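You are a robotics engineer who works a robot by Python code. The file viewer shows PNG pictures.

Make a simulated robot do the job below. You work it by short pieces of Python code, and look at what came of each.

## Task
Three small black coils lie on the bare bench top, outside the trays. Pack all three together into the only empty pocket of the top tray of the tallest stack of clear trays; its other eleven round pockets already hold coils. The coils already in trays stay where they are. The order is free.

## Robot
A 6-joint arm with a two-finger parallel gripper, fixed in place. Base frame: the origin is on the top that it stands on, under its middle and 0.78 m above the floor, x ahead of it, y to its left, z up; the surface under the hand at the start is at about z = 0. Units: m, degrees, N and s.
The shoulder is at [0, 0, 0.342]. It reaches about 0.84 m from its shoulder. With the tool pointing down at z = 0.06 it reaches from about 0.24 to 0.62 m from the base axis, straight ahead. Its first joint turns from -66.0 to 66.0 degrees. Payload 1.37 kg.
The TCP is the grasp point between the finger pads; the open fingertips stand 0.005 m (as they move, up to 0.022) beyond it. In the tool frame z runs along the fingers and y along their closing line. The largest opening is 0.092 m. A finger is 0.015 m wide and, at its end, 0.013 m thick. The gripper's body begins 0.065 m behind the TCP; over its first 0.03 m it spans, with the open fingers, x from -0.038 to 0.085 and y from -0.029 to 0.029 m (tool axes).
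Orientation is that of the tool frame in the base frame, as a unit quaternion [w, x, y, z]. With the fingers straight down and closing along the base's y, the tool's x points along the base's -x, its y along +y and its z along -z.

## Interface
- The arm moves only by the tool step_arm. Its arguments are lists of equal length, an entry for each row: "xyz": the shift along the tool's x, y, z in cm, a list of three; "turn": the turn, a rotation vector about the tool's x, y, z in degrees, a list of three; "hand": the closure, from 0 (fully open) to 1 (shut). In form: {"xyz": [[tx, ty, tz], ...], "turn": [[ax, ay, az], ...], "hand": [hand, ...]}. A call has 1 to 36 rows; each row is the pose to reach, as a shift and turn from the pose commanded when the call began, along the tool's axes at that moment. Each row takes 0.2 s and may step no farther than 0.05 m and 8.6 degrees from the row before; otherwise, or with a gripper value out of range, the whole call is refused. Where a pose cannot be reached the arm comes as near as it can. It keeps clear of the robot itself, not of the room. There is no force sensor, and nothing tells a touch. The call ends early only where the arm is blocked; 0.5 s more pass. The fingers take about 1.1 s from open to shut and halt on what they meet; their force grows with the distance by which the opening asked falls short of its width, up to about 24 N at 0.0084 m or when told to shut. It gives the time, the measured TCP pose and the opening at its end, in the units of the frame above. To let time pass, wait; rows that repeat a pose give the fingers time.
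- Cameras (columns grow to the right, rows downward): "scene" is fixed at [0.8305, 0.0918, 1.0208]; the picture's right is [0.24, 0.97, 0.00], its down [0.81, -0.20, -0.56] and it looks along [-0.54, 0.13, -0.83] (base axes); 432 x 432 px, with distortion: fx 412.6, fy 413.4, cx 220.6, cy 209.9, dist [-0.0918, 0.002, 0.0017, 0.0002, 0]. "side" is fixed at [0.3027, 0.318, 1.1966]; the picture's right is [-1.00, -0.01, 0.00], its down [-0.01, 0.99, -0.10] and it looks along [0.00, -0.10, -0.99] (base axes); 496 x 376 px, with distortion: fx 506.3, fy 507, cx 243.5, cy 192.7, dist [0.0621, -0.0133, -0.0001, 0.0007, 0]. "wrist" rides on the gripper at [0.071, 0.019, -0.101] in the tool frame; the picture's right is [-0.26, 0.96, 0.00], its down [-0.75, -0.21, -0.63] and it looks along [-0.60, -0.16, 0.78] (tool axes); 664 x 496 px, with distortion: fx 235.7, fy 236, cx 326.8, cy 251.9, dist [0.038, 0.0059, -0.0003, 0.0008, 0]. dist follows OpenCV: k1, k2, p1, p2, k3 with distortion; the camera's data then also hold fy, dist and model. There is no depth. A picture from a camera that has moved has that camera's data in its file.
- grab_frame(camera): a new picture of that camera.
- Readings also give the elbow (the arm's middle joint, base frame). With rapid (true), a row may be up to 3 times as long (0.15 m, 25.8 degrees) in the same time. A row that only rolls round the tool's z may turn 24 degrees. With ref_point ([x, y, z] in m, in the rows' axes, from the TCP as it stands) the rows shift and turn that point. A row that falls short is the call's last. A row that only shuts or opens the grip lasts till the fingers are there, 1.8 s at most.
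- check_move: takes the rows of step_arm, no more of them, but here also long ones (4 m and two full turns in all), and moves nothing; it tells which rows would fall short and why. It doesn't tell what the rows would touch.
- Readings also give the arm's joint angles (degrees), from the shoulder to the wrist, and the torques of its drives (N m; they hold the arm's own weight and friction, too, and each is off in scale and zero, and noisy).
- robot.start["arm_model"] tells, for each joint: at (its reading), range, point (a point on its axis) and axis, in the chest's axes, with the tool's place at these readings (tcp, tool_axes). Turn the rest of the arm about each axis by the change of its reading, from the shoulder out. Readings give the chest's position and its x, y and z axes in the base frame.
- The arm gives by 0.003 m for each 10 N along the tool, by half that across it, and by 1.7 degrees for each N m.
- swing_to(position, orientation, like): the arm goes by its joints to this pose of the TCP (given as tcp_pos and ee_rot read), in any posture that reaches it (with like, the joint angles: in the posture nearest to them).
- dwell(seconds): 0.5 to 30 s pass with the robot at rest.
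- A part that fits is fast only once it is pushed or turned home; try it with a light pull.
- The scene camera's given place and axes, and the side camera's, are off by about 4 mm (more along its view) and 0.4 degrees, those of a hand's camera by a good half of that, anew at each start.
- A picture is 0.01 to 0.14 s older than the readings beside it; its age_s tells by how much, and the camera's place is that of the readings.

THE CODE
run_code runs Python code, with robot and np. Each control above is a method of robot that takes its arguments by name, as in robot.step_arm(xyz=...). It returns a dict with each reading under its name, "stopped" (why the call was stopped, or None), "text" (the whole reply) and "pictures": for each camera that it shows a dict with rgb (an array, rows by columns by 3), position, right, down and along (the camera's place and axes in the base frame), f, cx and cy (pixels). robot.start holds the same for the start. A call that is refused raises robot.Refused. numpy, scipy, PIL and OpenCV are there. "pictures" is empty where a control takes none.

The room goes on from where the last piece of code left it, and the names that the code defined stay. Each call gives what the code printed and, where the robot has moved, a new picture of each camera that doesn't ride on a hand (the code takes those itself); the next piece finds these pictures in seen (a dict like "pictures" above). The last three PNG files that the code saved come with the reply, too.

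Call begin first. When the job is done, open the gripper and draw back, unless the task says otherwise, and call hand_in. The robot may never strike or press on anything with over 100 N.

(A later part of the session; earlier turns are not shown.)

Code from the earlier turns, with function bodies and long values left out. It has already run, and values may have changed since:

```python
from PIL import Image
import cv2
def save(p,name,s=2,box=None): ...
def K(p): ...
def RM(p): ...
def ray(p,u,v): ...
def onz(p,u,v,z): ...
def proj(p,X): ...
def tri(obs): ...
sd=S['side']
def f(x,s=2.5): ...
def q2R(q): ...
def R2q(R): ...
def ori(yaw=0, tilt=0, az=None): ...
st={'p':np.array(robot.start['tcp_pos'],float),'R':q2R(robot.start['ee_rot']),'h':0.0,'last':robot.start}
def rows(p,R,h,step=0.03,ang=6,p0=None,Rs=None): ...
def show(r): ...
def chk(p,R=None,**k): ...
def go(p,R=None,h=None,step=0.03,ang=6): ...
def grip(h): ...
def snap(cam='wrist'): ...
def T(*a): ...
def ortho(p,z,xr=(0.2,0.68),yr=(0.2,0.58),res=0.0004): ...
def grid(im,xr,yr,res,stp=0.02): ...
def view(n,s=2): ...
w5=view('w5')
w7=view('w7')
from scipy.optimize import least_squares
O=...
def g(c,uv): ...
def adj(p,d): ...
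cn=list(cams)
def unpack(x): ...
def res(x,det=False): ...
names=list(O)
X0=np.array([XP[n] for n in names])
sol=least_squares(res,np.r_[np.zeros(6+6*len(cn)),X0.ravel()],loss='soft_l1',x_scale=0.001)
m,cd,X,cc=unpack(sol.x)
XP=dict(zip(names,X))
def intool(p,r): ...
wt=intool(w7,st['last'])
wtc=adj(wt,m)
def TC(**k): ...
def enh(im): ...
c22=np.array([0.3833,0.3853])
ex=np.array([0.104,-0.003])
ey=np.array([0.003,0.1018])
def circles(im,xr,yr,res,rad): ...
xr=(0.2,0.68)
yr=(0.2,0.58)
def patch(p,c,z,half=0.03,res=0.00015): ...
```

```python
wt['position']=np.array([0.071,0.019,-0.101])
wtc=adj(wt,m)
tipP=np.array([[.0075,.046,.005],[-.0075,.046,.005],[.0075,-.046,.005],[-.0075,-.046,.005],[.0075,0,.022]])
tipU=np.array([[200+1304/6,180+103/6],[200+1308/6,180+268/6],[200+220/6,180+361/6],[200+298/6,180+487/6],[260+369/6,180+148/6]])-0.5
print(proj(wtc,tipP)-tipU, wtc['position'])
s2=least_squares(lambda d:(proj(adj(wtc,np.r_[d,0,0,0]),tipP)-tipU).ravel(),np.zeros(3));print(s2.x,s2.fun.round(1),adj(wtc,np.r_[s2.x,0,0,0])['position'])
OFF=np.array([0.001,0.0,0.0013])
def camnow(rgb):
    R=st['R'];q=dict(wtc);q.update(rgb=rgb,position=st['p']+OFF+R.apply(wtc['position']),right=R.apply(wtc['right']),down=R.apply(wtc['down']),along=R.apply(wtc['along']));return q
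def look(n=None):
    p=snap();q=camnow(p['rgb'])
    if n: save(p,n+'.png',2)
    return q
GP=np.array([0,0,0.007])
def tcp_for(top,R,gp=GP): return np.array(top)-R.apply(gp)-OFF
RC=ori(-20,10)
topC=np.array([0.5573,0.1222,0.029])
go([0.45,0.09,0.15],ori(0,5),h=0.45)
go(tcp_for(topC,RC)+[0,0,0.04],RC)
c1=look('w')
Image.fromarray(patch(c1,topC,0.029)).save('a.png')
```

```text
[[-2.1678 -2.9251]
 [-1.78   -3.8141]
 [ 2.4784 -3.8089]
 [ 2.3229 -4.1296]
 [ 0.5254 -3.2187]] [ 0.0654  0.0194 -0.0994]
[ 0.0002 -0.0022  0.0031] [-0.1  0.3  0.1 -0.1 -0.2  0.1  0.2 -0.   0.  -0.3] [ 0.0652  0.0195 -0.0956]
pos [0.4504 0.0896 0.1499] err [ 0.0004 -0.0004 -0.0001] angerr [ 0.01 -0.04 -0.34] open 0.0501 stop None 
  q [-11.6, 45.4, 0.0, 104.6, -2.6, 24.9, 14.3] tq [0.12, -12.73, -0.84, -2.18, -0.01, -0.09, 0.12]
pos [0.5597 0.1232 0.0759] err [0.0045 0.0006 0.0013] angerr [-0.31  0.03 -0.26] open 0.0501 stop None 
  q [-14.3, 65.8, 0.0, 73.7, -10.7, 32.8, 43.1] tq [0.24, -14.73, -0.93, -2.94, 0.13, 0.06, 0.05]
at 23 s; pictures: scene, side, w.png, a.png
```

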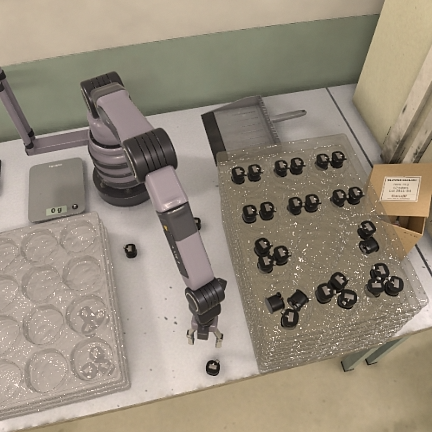

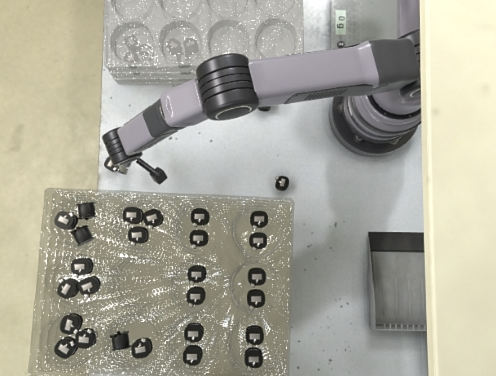

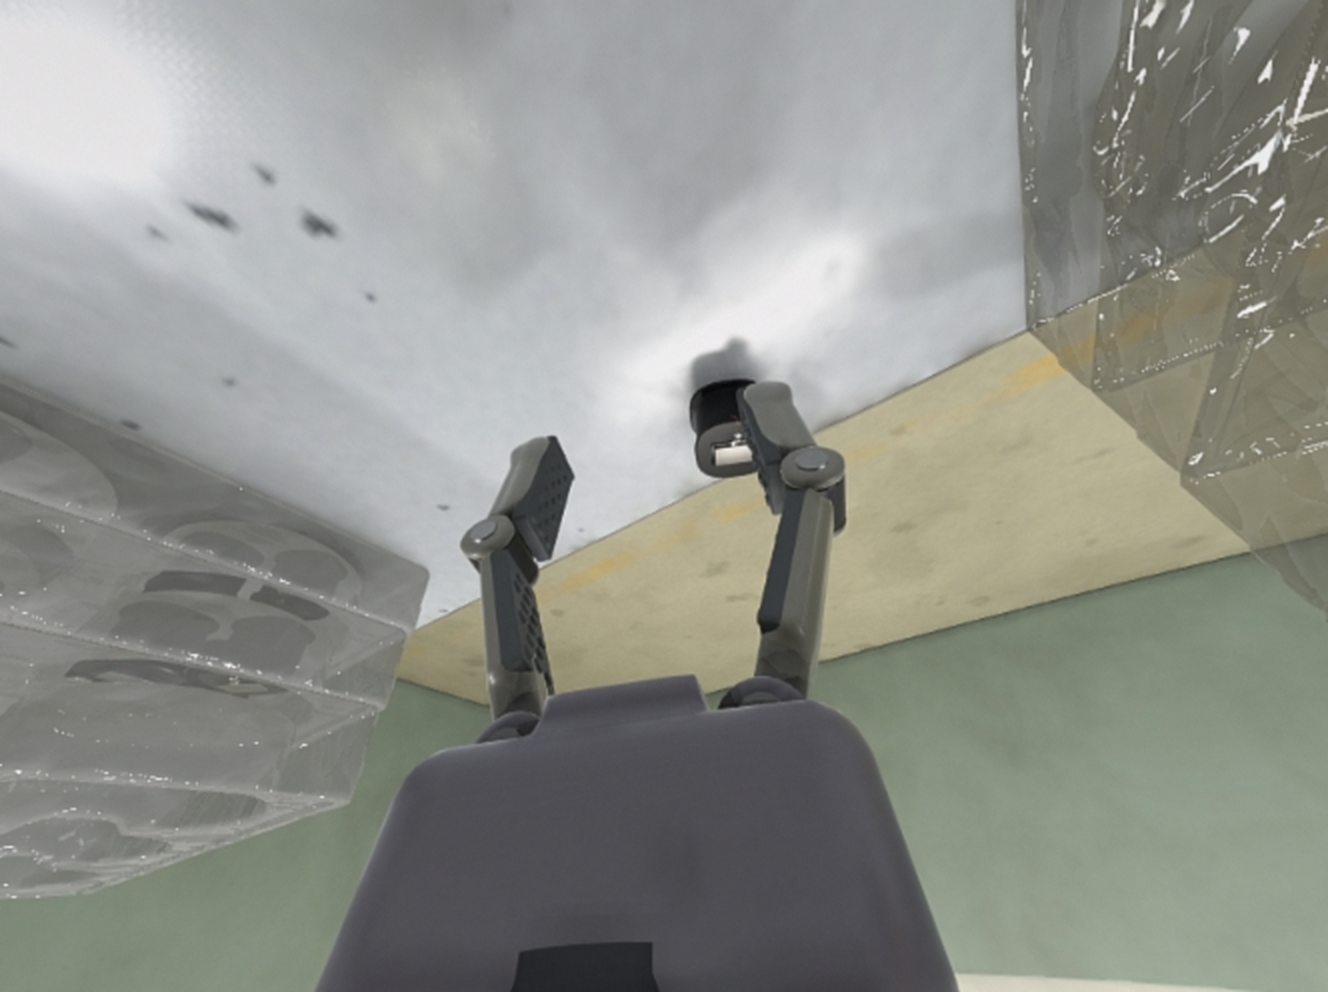

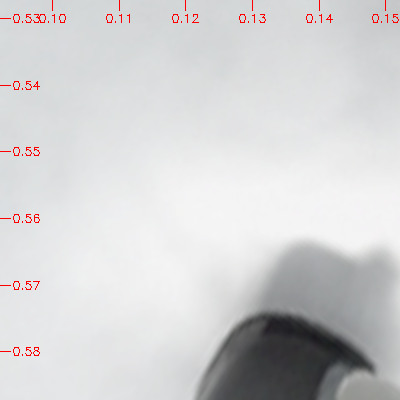

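```python
wtc=adj(wtc,np.r_[s2.x,0,0,0])
DZ=-0.0038
robot.dwell(seconds=1.0)
c2=look('w')
def fixed(n):
    q=dict(cc['sc' if n=='scene' else 'sd']);q['rgb']=snap(n)['rgb'];q['position']=q['position']+[0,0,DZ];return q
s_=fixed('scene');d_=fixed('side')
print(onz(c2,*g('w',(733,455)),0.027),onz(s_,212.5,365,0.027))
print('specks',onz(c2,*g('w',(318,224)),0.0),onz(c2,*g('w',(210,214)),0.0))
print('edge',onz(c2,*g('w',(720,483)),0.0),onz(c2,*g('w',(1028,328)),0.0))
Image.fromarray(np.hstack([patch(c2,[0.6,0.137],0.027),patch(s_,[0.6,0.137],0.027),patch(d_,[0.6,0.137],0.027)])).save('a.png')
save(s_,'b.png',2.5)
```

```text
[0.6073 0.1275 0.027 ] [0.6085 0.1291 0.027 ]
specks [ 0.4771  0.0641 -0.    ] [0.4598 0.0427 0.    ]
edge [0.6445 0.1053 0.    ] [0.6421 0.2334 0.    ]
at 24 s; pictures: scene, side, w.png, a.png, b.png
```

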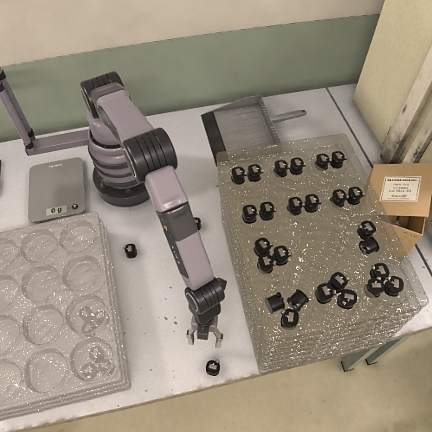

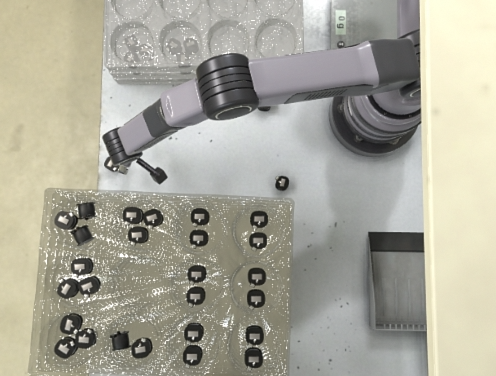

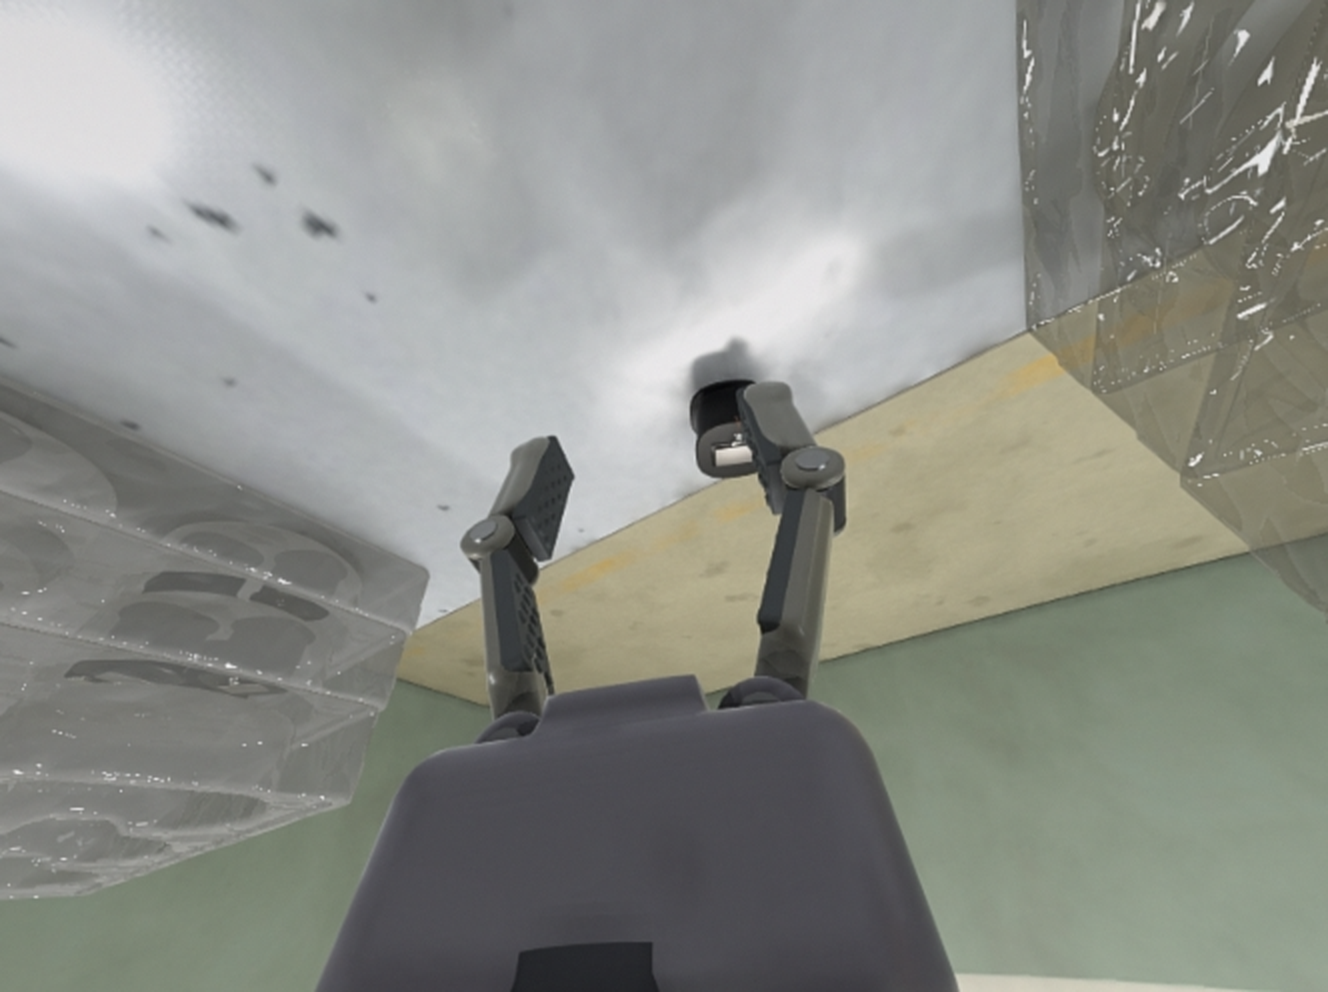

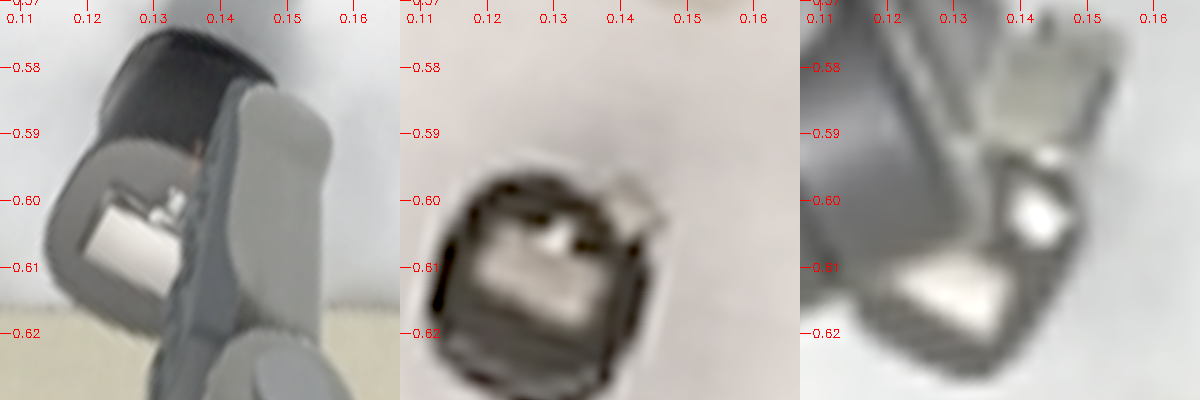

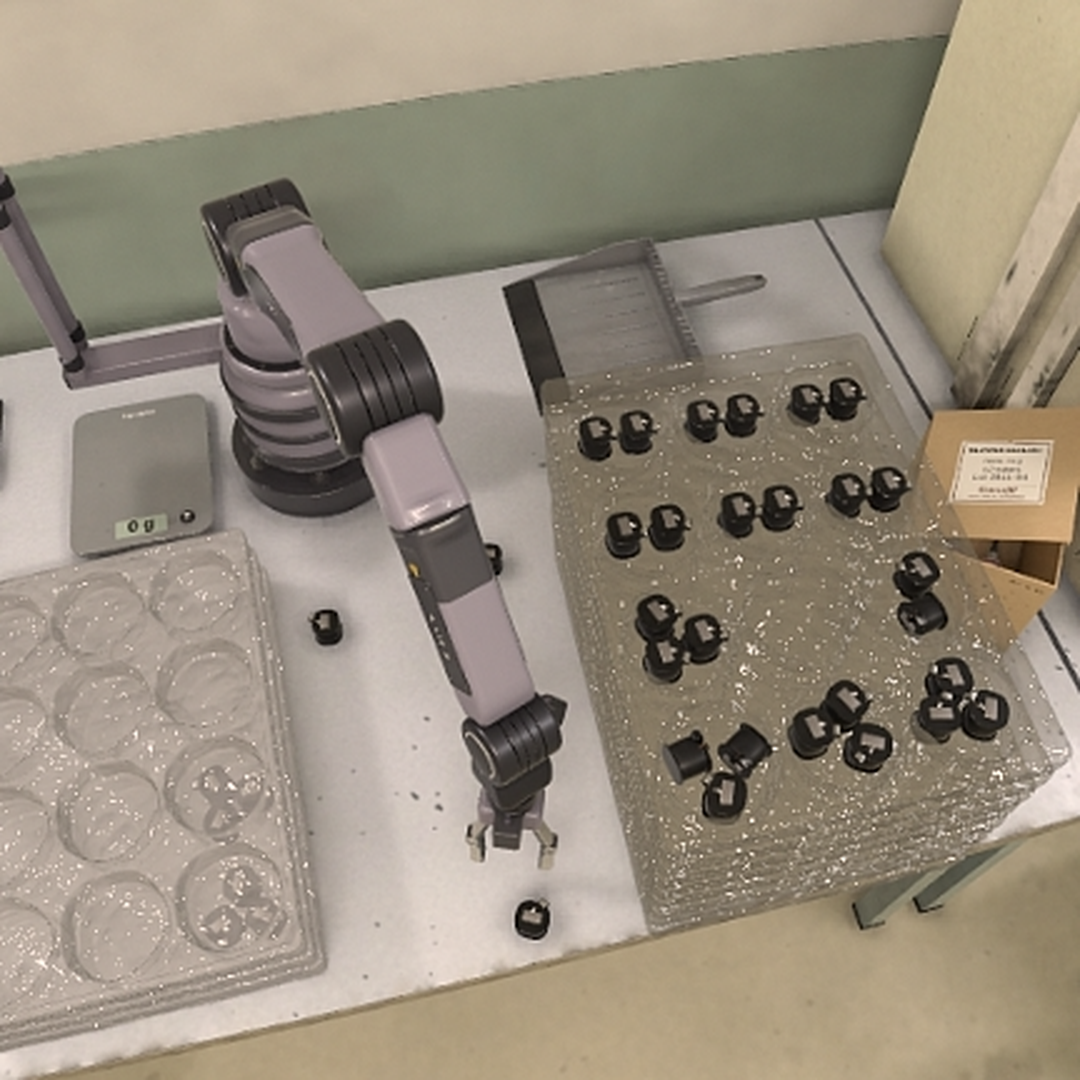

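```python
RC=ori(-27,11)
topC=np.array([0.6085,0.1280,0.027])
chk(tcp_for(topC,RC),RC)
go(tcp_for(topC,RC)+[0,0,0.035],RC,step=0.015)
robot.dwell(seconds=0.5)
c1=look('w')
Image.fromarray(patch(c1,topC,0.027)).save('a.png')
```

```text
every row is in reach
pos [0.6078 0.1263 0.0694] err [ 0.0015 -0.0023  0.0018] angerr [-0.1  -0.2  -0.21] open 0.0501 stop None 
  q [-14.1, 74.1, 0.0, 54.4, -10.7, 43.7, 48.4] tq [-0.22, -16.23, -0.82, -3.06, 0.04, -0.09, 0.12]
at 26 s; pictures: scene, side, w.png, a.png
```

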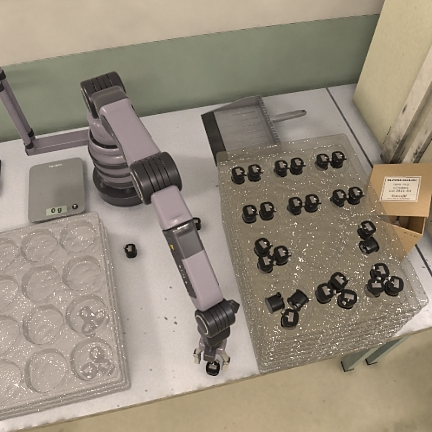

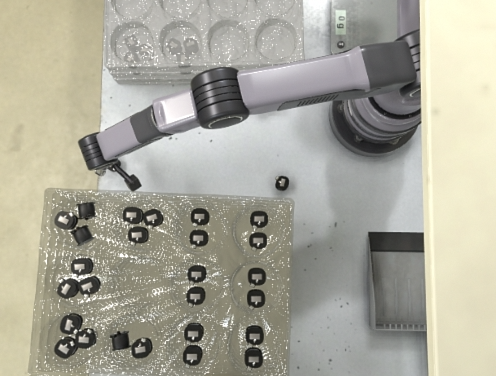

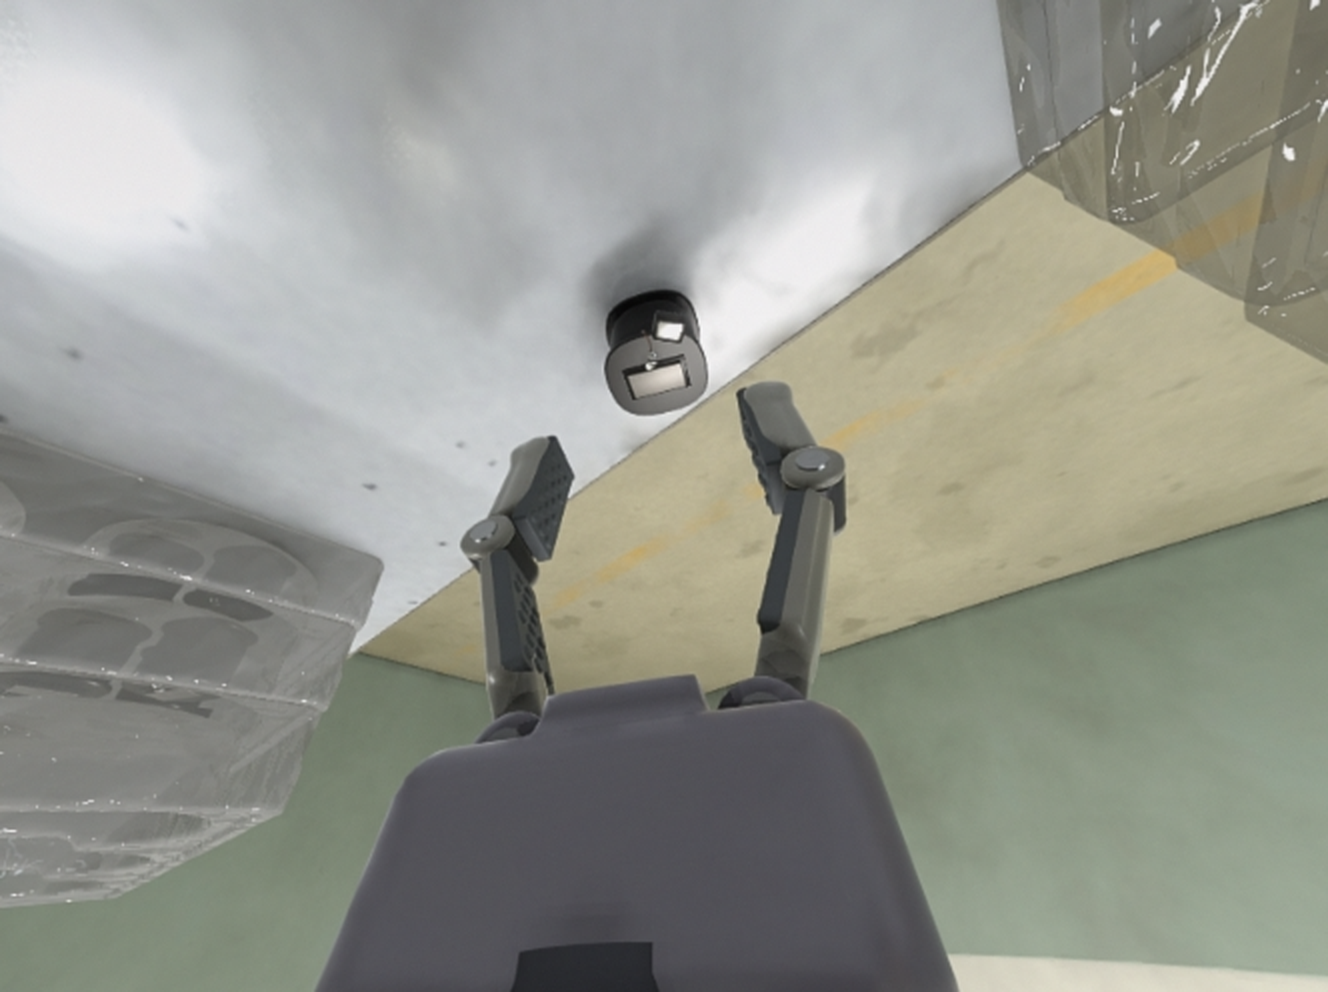

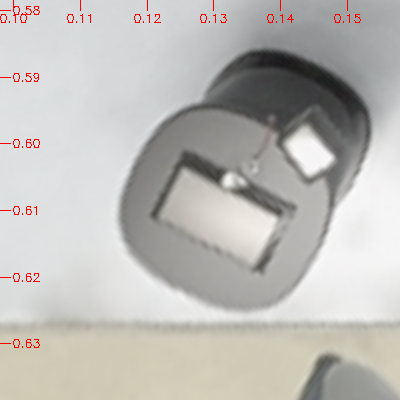

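```python
topC=np.array([0.6095,0.1315,0.027])
go(tcp_for(topC,RC)+[0,0,0.022],RC,step=0.01)
go(tcp_for(topC,RC),RC,step=0.008)
robot.dwell(seconds=0.5)
c1=look('w')
Image.fromarray(patch(c1,topC,0.027)).save('a.png')
```

```text
pos [0.6089 0.132  0.0566] err [ 0.0016 -0.0001  0.002 ] angerr [-0.03 -0.33 -0.08] open 0.0501 stop None 
  q [-14.5, 76.0, 0.0, 52.6, -10.8, 43.5, 48.9] tq [0.18, -16.31, -1.12, -3.63, 0.0, -0.15, 0.1]
pos [0.6112 0.1304 0.0336] err [ 0.0039 -0.0017  0.001 ] angerr [ 0.   -0.21 -0.06] open 0.0501 stop None 
  q [-14.5, 79.3, 0.0, 50.0, -10.9, 42.9, 49.1] tq [0.08, -15.87, -0.99, -3.33, 0.01, -0.04, 0.09]
at 28 s; pictures: scene, side, w.png, a.png
```

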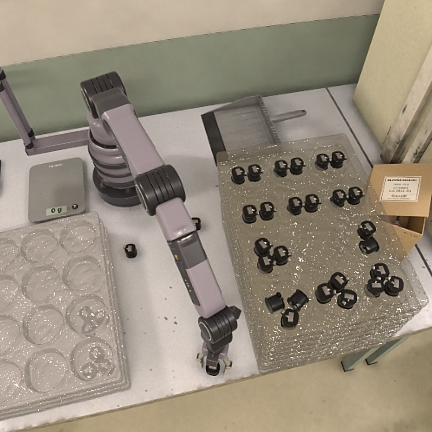

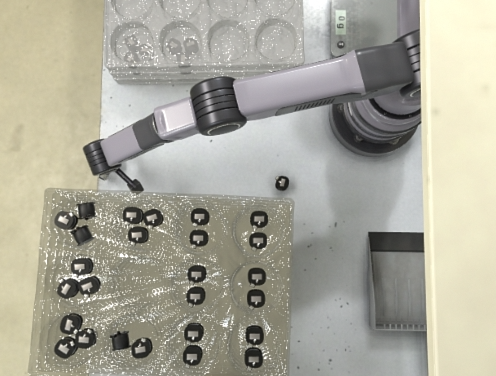

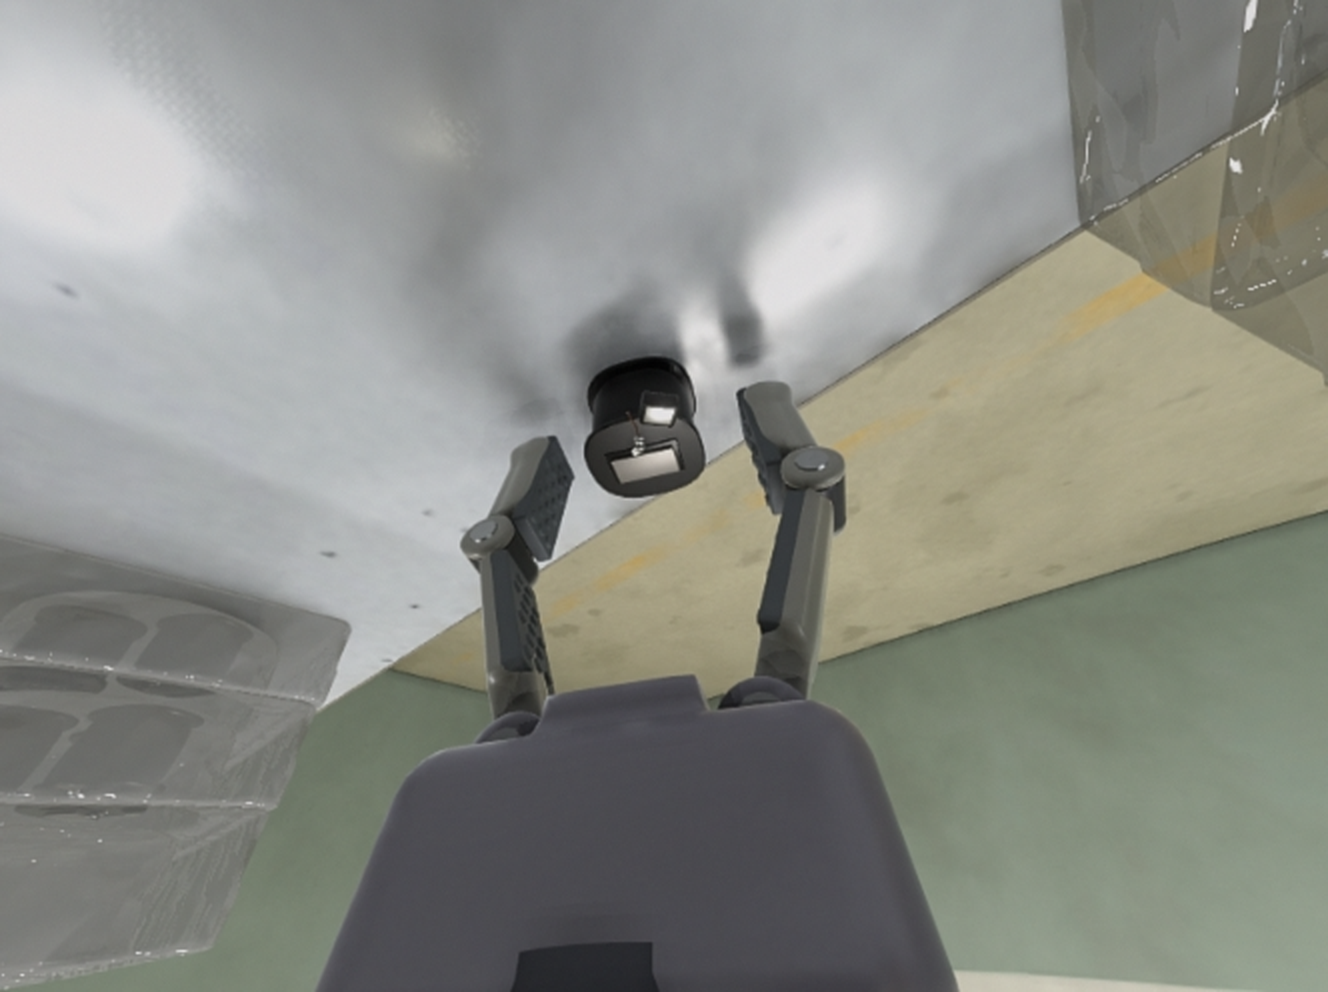

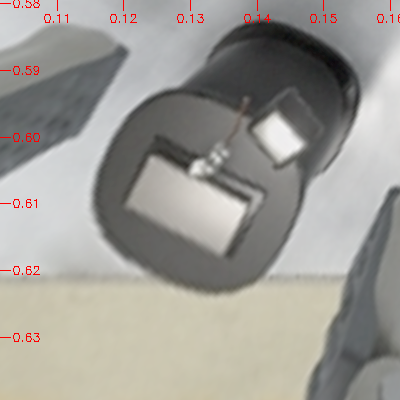

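```python
go(st['p']+[-0.001,0,0],RC)
grip(0.76)
robot.dwell(seconds=0.5)
g1=look()
pickC=st['p'].copy()
go(st['p']+[0,0,0.04],step=0.01)
robot.dwell(seconds=0.5)
g2=look()
def crops(L,name,box=(250,160,410,290),s=4.5):
    save(np.hstack([p['rgb'][box[1]:box[3],box[0]:box[2]] for p in L]),name,s)
crops([g1,g2],'a.png')
```

```text
pos [0.6085 0.1313 0.0331] err [ 0.0022 -0.0008  0.0005] angerr [-0.03 -0.33 -0.08] open 0.0501 stop None 
  q [-14.5, 79.0, 0.0, 50.6, -11.0, 42.5, 49.1] tq [0.42, -16.55, -1.05, -2.73, -0.01, -0.15, 0.09]
pos [0.6085 0.1312 0.0332] err [ 0.0022 -0.0009  0.0006] angerr [-0.03 -0.33 -0.08] open 0.0318 stop None 
  q [-14.4, 79.0, 0.0, 50.6, -10.9, 42.5, 49.1] tq [-0.11, -16.2, -1.15, -3.12, 0.01, -0.1, 0.07]
pos [0.6086 0.1308 0.0726] err [ 0.0023 -0.0013  0.    ] angerr [ 0.   -0.21 -0.06] open 0.0318 stop None 
  q [-14.5, 74.0, 0.0, 53.8, -10.6, 44.4, 48.7] tq [0.06, -17.05, -1.02, -3.41, -0.06, -0.17, 0.13]
at 32 s; pictures: scene, side, a.png
```

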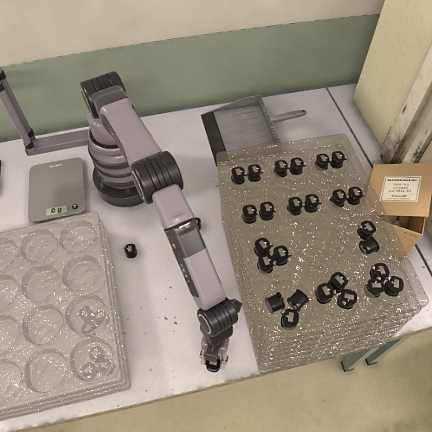

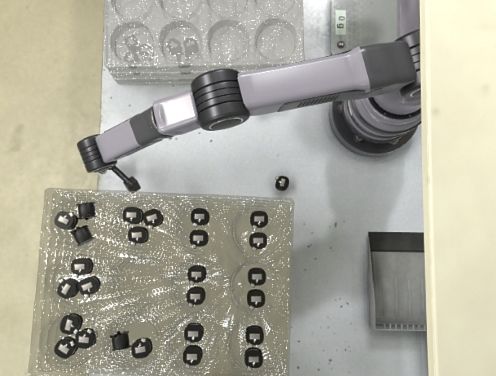

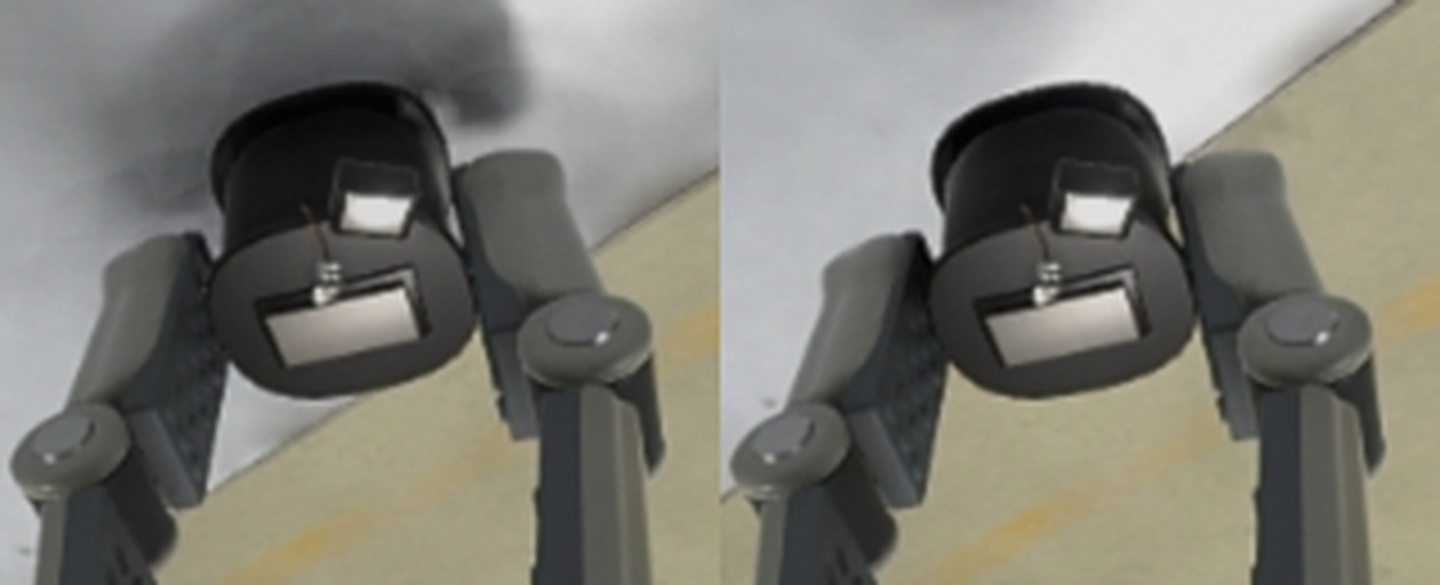

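```python
PC=np.array([0.487,0.383]);ZT=0.2947
def slot(az,rad=0.022): return np.r_[PC+rad*np.array([np.cos(np.radians(az)),np.sin(np.radians(az))]),ZT]
R1=ori(38.2,11);t1=slot(38.2)
go([0.52,0.09,0.14],RC,step=0.02)
go([0.48,0.09,0.39],ori(10,11),step=0.025)
go([0.46,0.34,0.385],R1,step=0.025)
chk(tcp_for(t1,R1)+[0,0,0.05],R1)
go(tcp_for(t1,R1)+[0,0,0.05],R1,step=0.012)
robot.dwell(seconds=0.5)
h1=look('w')
xr=(0.34,0.64);yr=(0.24,0.54)
Image.fromarray(grid(circles(ortho(h1,ZT,xr,yr,0.0003),xr,yr,0.0003,0.046),xr,yr,0.0003)).save('o1.png')
```

```text
pos [0.5194 0.0892 0.1417] err [-0.0006 -0.0008  0.0017] angerr [ 0.   -0.21 -0.06] open 0.0318 stop None 
  q [-12.2, 52.4, 0.0, 90.1, -14.4, 29.6, 51.4] tq [0.41, -14.5, -0.84, -2.66, -0.04, -0.18, 0.12]
pos [0.4814 0.0919 0.393 ] err [0.0014 0.0019 0.003 ] angerr [-0.01 -0.06 -0.32] open 0.0318 stop None 
  q [-10.8, 24.7, 0.0, 86.2, -0.3, 58.1, 1.2] tq [-0.34, -11.37, -0.83, -4.27, 0.03, -0.06, 0.1]
pos [0.4608 0.3398 0.3855] err [ 0.0008 -0.0002  0.0005] angerr [ 0.17 -0.23 -0.09] open 0.0318 stop None 
  q [-36.3, 39.4, 0.0, 61.8, 0.4, 67.6, -1.9] tq [-0.11, -14.01, -0.91, -3.61, 0.15, -0.22, 0.12]
every row is in reach
pos [0.5024 0.3955 0.3521] err [ 0.0002 -0.0003  0.0018] angerr [ 0.03 -0.16 -0.21] open 0.0318 stop None 
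  q [-38.2, 57.9, 0.0, 30.9, 0.0, 80.0, 0.2] tq [0.25, -16.41, -1.18, -3.81, 0.11, -0.25, 0.02]
at 41 s; pictures: scene, side, w.png, o1.png
```

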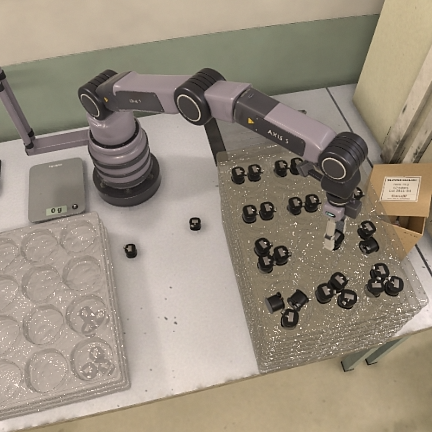

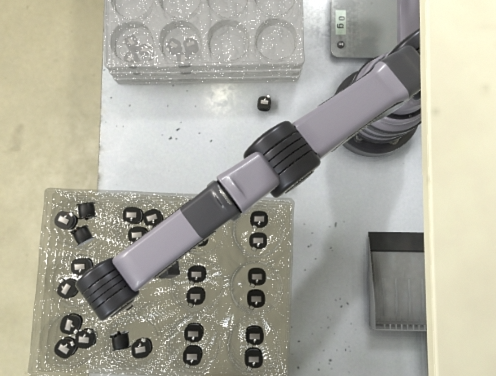

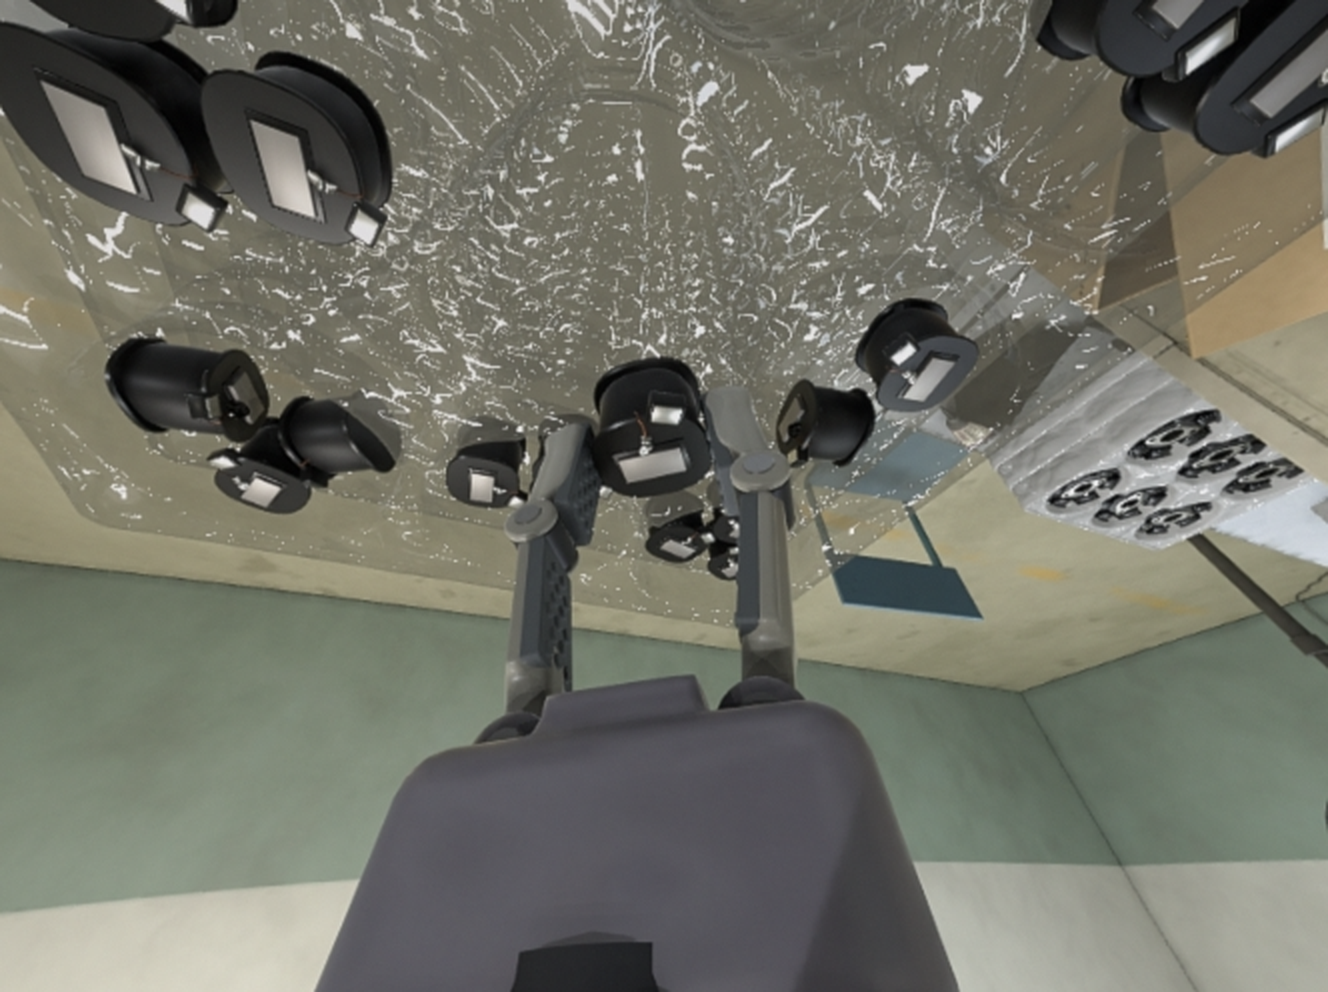

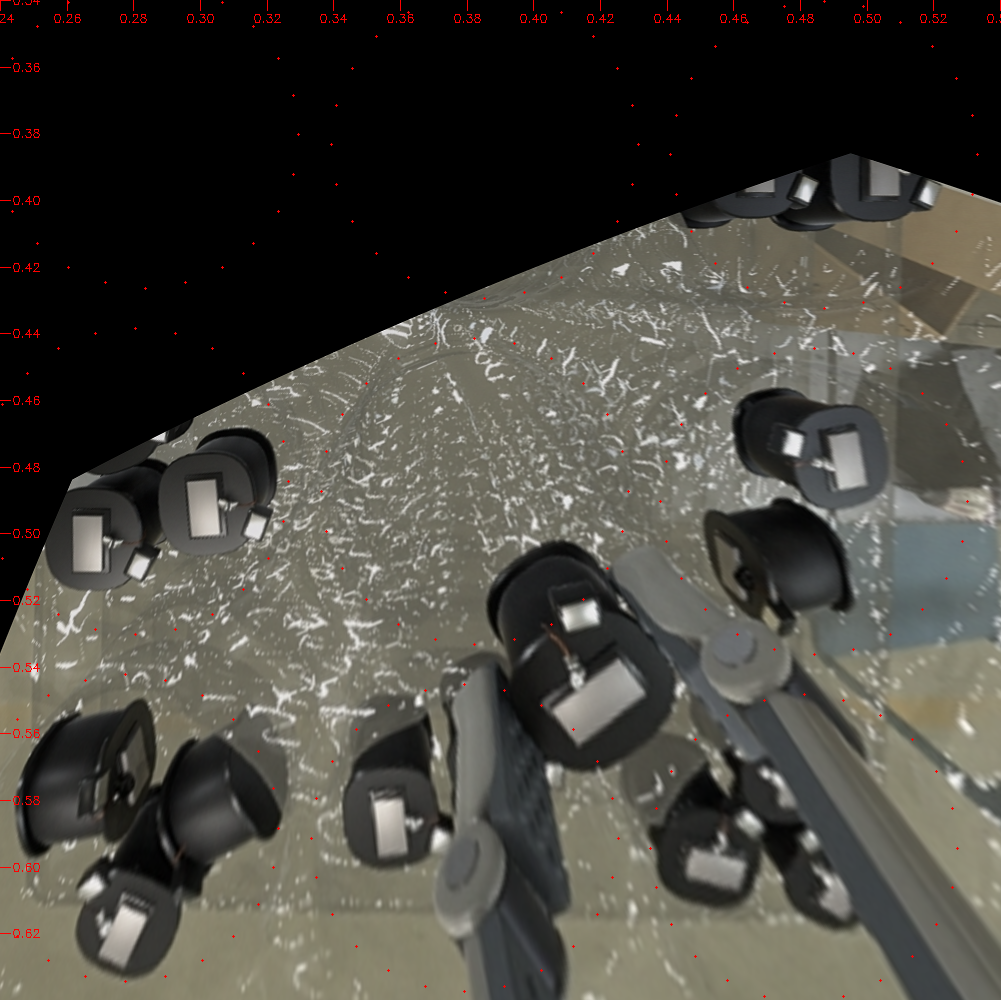

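```python
t1=slot(38.2)+[0.0015,0.0007,0]
go(tcp_for(t1,R1)+[0,0,0.025],R1,step=0.008)
robot.dwell(seconds=0.5);h2=look()
go(tcp_for(t1,R1)+[0,0,0.006],R1,step=0.005)
robot.dwell(seconds=0.5);h3=look('w')
crops([h1,h2,h3],'a.png',s=3.2)
Image.fromarray(grid(circles(ortho(h3,ZT,xr,yr,0.0003),xr,yr,0.0003,0.046),xr,yr,0.0003)).save('o1.png')
```

```text
pos [0.5045 0.3951 0.3256] err [ 0.0008 -0.0014  0.0003] angerr [ 0.03 -0.16 -0.21] open 0.0318 stop None 
  q [-38.0, 58.1, 0.0, 36.0, 0.0, 74.7, 0.0] tq [0.52, -15.61, -0.85, -4.07, 0.13, -0.08, 0.07]
pos [0.5041 0.3955 0.3071] err [ 0.0004 -0.001   0.0008] angerr [ 0.03 -0.16 -0.21] open 0.0318 stop None 
  q [-38.1, 57.8, 0.0, 40.3, 0.0, 70.7, 0.1] tq [0.29, -16.31, -0.9, -4.18, 0.07, -0.17, 0.1]
at 44 s; pictures: scene, side, w.png, a.png, o1.png
```

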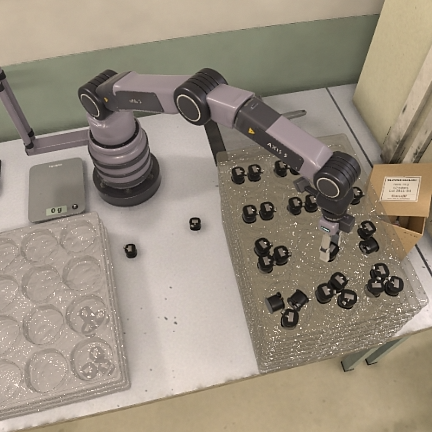

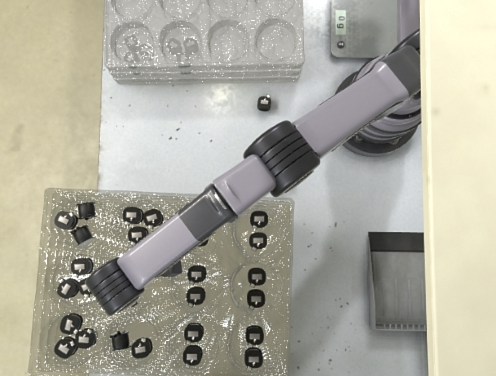

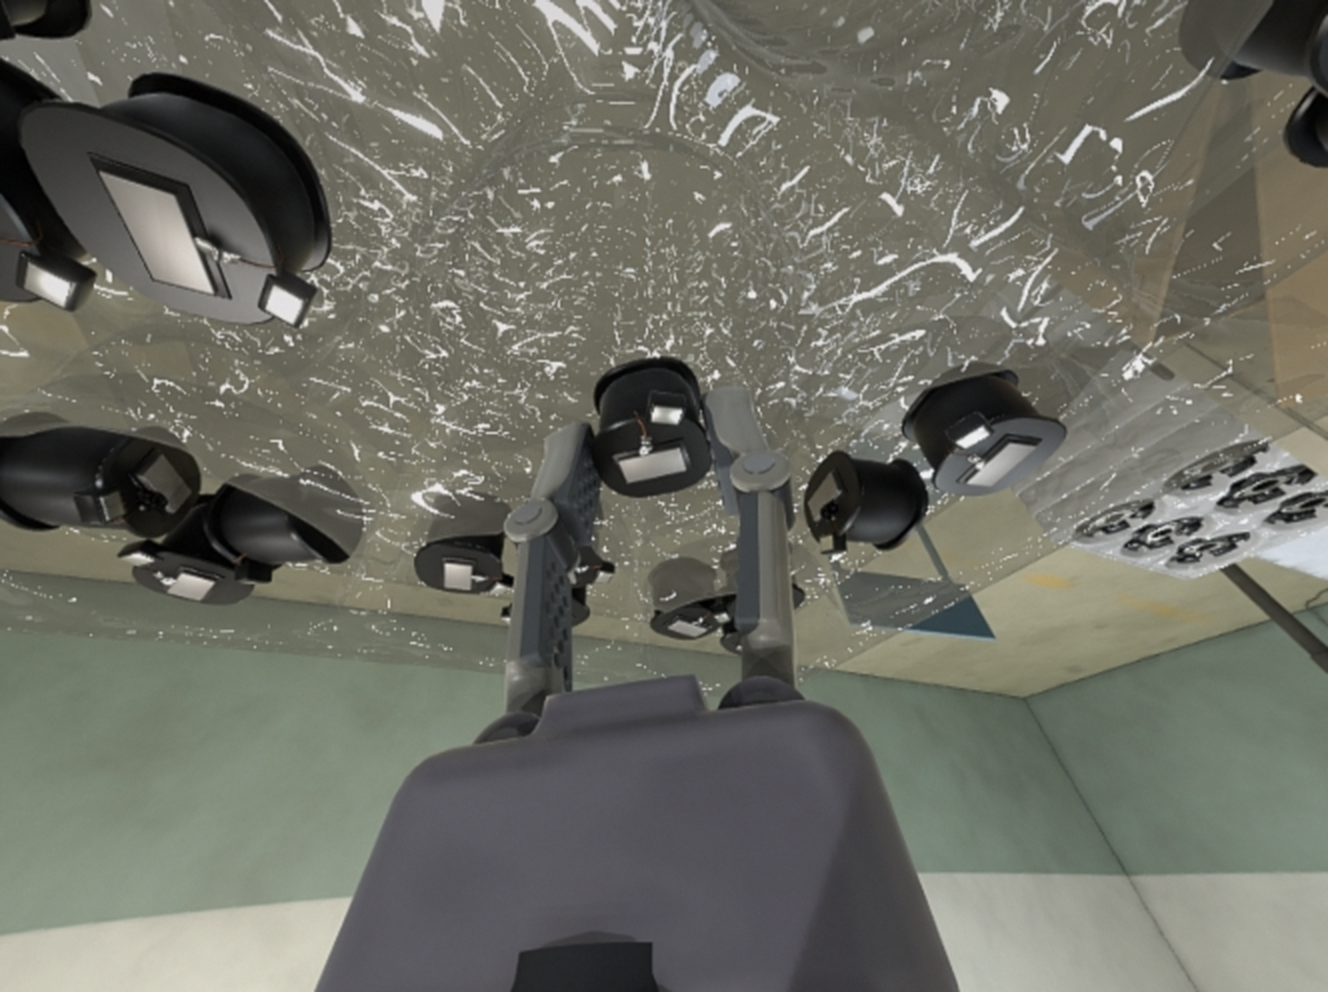

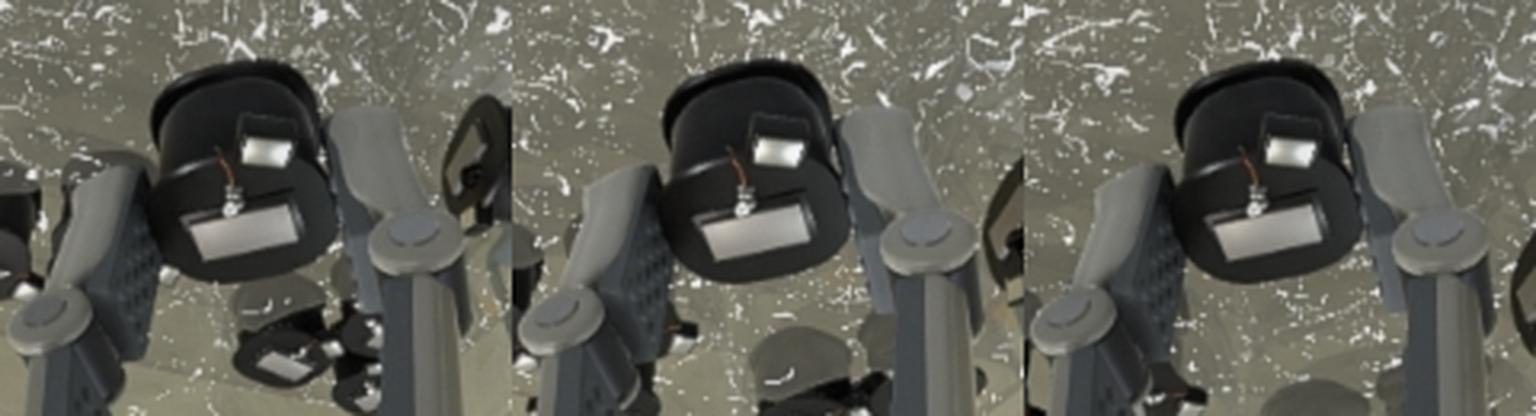

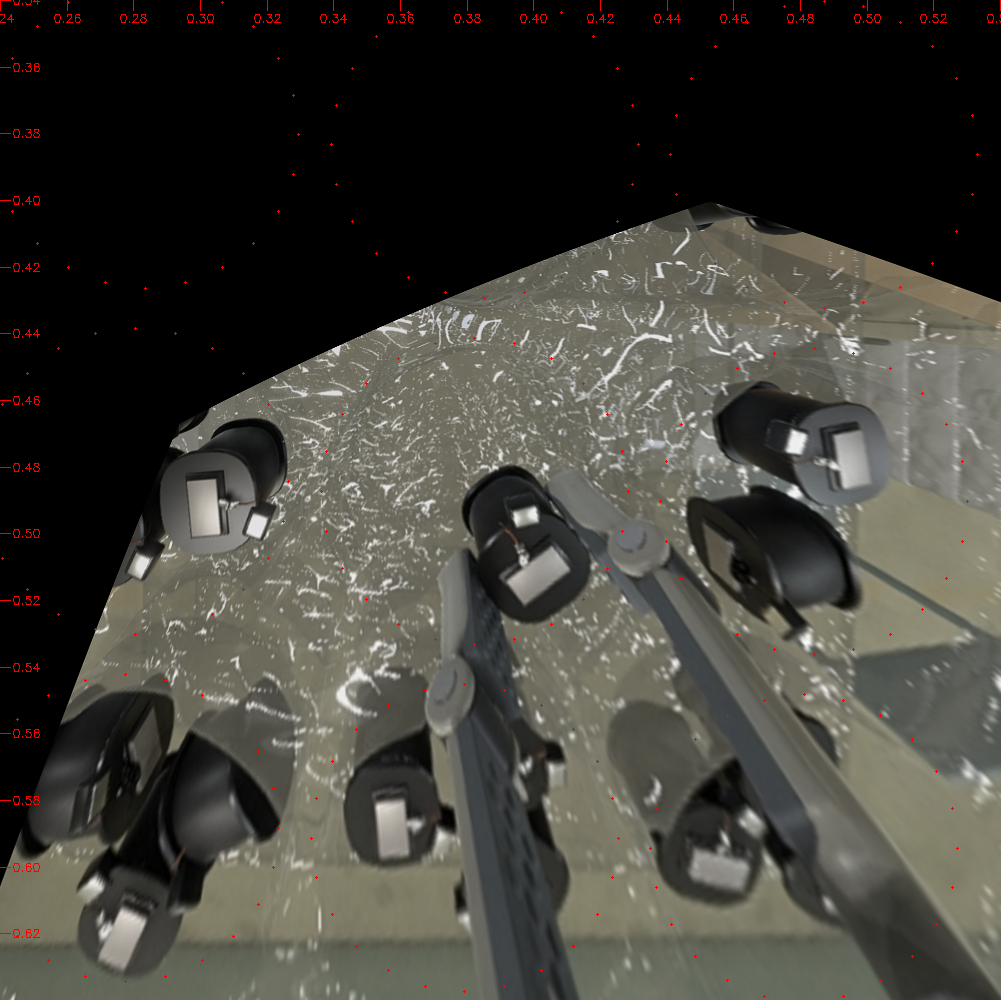

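```python
go(tcp_for(t1,R1)+[0,0,0.0],R1,step=0.003)
robot.dwell(seconds=0.5);h4=look()
grip(0.59)
robot.dwell(seconds=0.5);h5=look()
go(tcp_for(t1,R1)+[0,0,0.012],R1,step=0.004)
go(tcp_for(t1,R1)+[0,0,0.045],R1,step=0.011)
robot.dwell(seconds=0.5);h6=look('w')
crops([h3,h4,h5],'a.png',s=3.2)
Image.fromarray(grid(circles(ortho(h6,ZT,xr,yr,0.0003),xr,yr,0.0003,0.046),xr,yr,0.0003)).save('o1.png')
```

```text
pos [0.5039 0.3952 0.3029] err [ 0.0002 -0.0013  0.0026] angerr [ 0.19 -0.22 -0.31] open 0.0318 stop None 
  q [-38.1, 58.1, 0.0, 40.7, 0.0, 70.0, 0.1] tq [0.32, -13.55, -1.21, -2.64, 0.11, -0.22, 0.01]
pos [0.5046 0.3962 0.3015] err [ 0.0009 -0.0003  0.0012] angerr [ 0.19 -0.22 -0.31] open 0.0379 stop None 
  q [-38.1, 58.1, 0.0, 41.1, 0.0, 69.6, 0.1] tq [0.21, -15.77, -0.89, -3.63, 0.07, -0.15, 0.11]
pos [0.5039 0.3947 0.3127] err [ 0.0002 -0.0018  0.0004] angerr [ 0.19 -0.22 -0.31] open 0.0379 stop None 
  q [-38.1, 57.6, 0.0, 39.8, 0.0, 71.2, 0.0] tq [0.16, -14.99, -1.01, -3.86, 0.07, -0.14, 0.07]
pos [0.5044 0.3947 0.3456] err [ 0.0007 -0.0018  0.0003] angerr [ 0.14 -0.12 -0.2 ] open 0.0379 stop None 
  q [-38.0, 58.9, 0.0, 30.0, 0.0, 79.8, 0.0] tq [0.15, -15.73, -1.0, -3.66, 0.07, -0.21, 0.07]
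at 49 s; pictures: scene, side, w.png, a.png, o1.png
```

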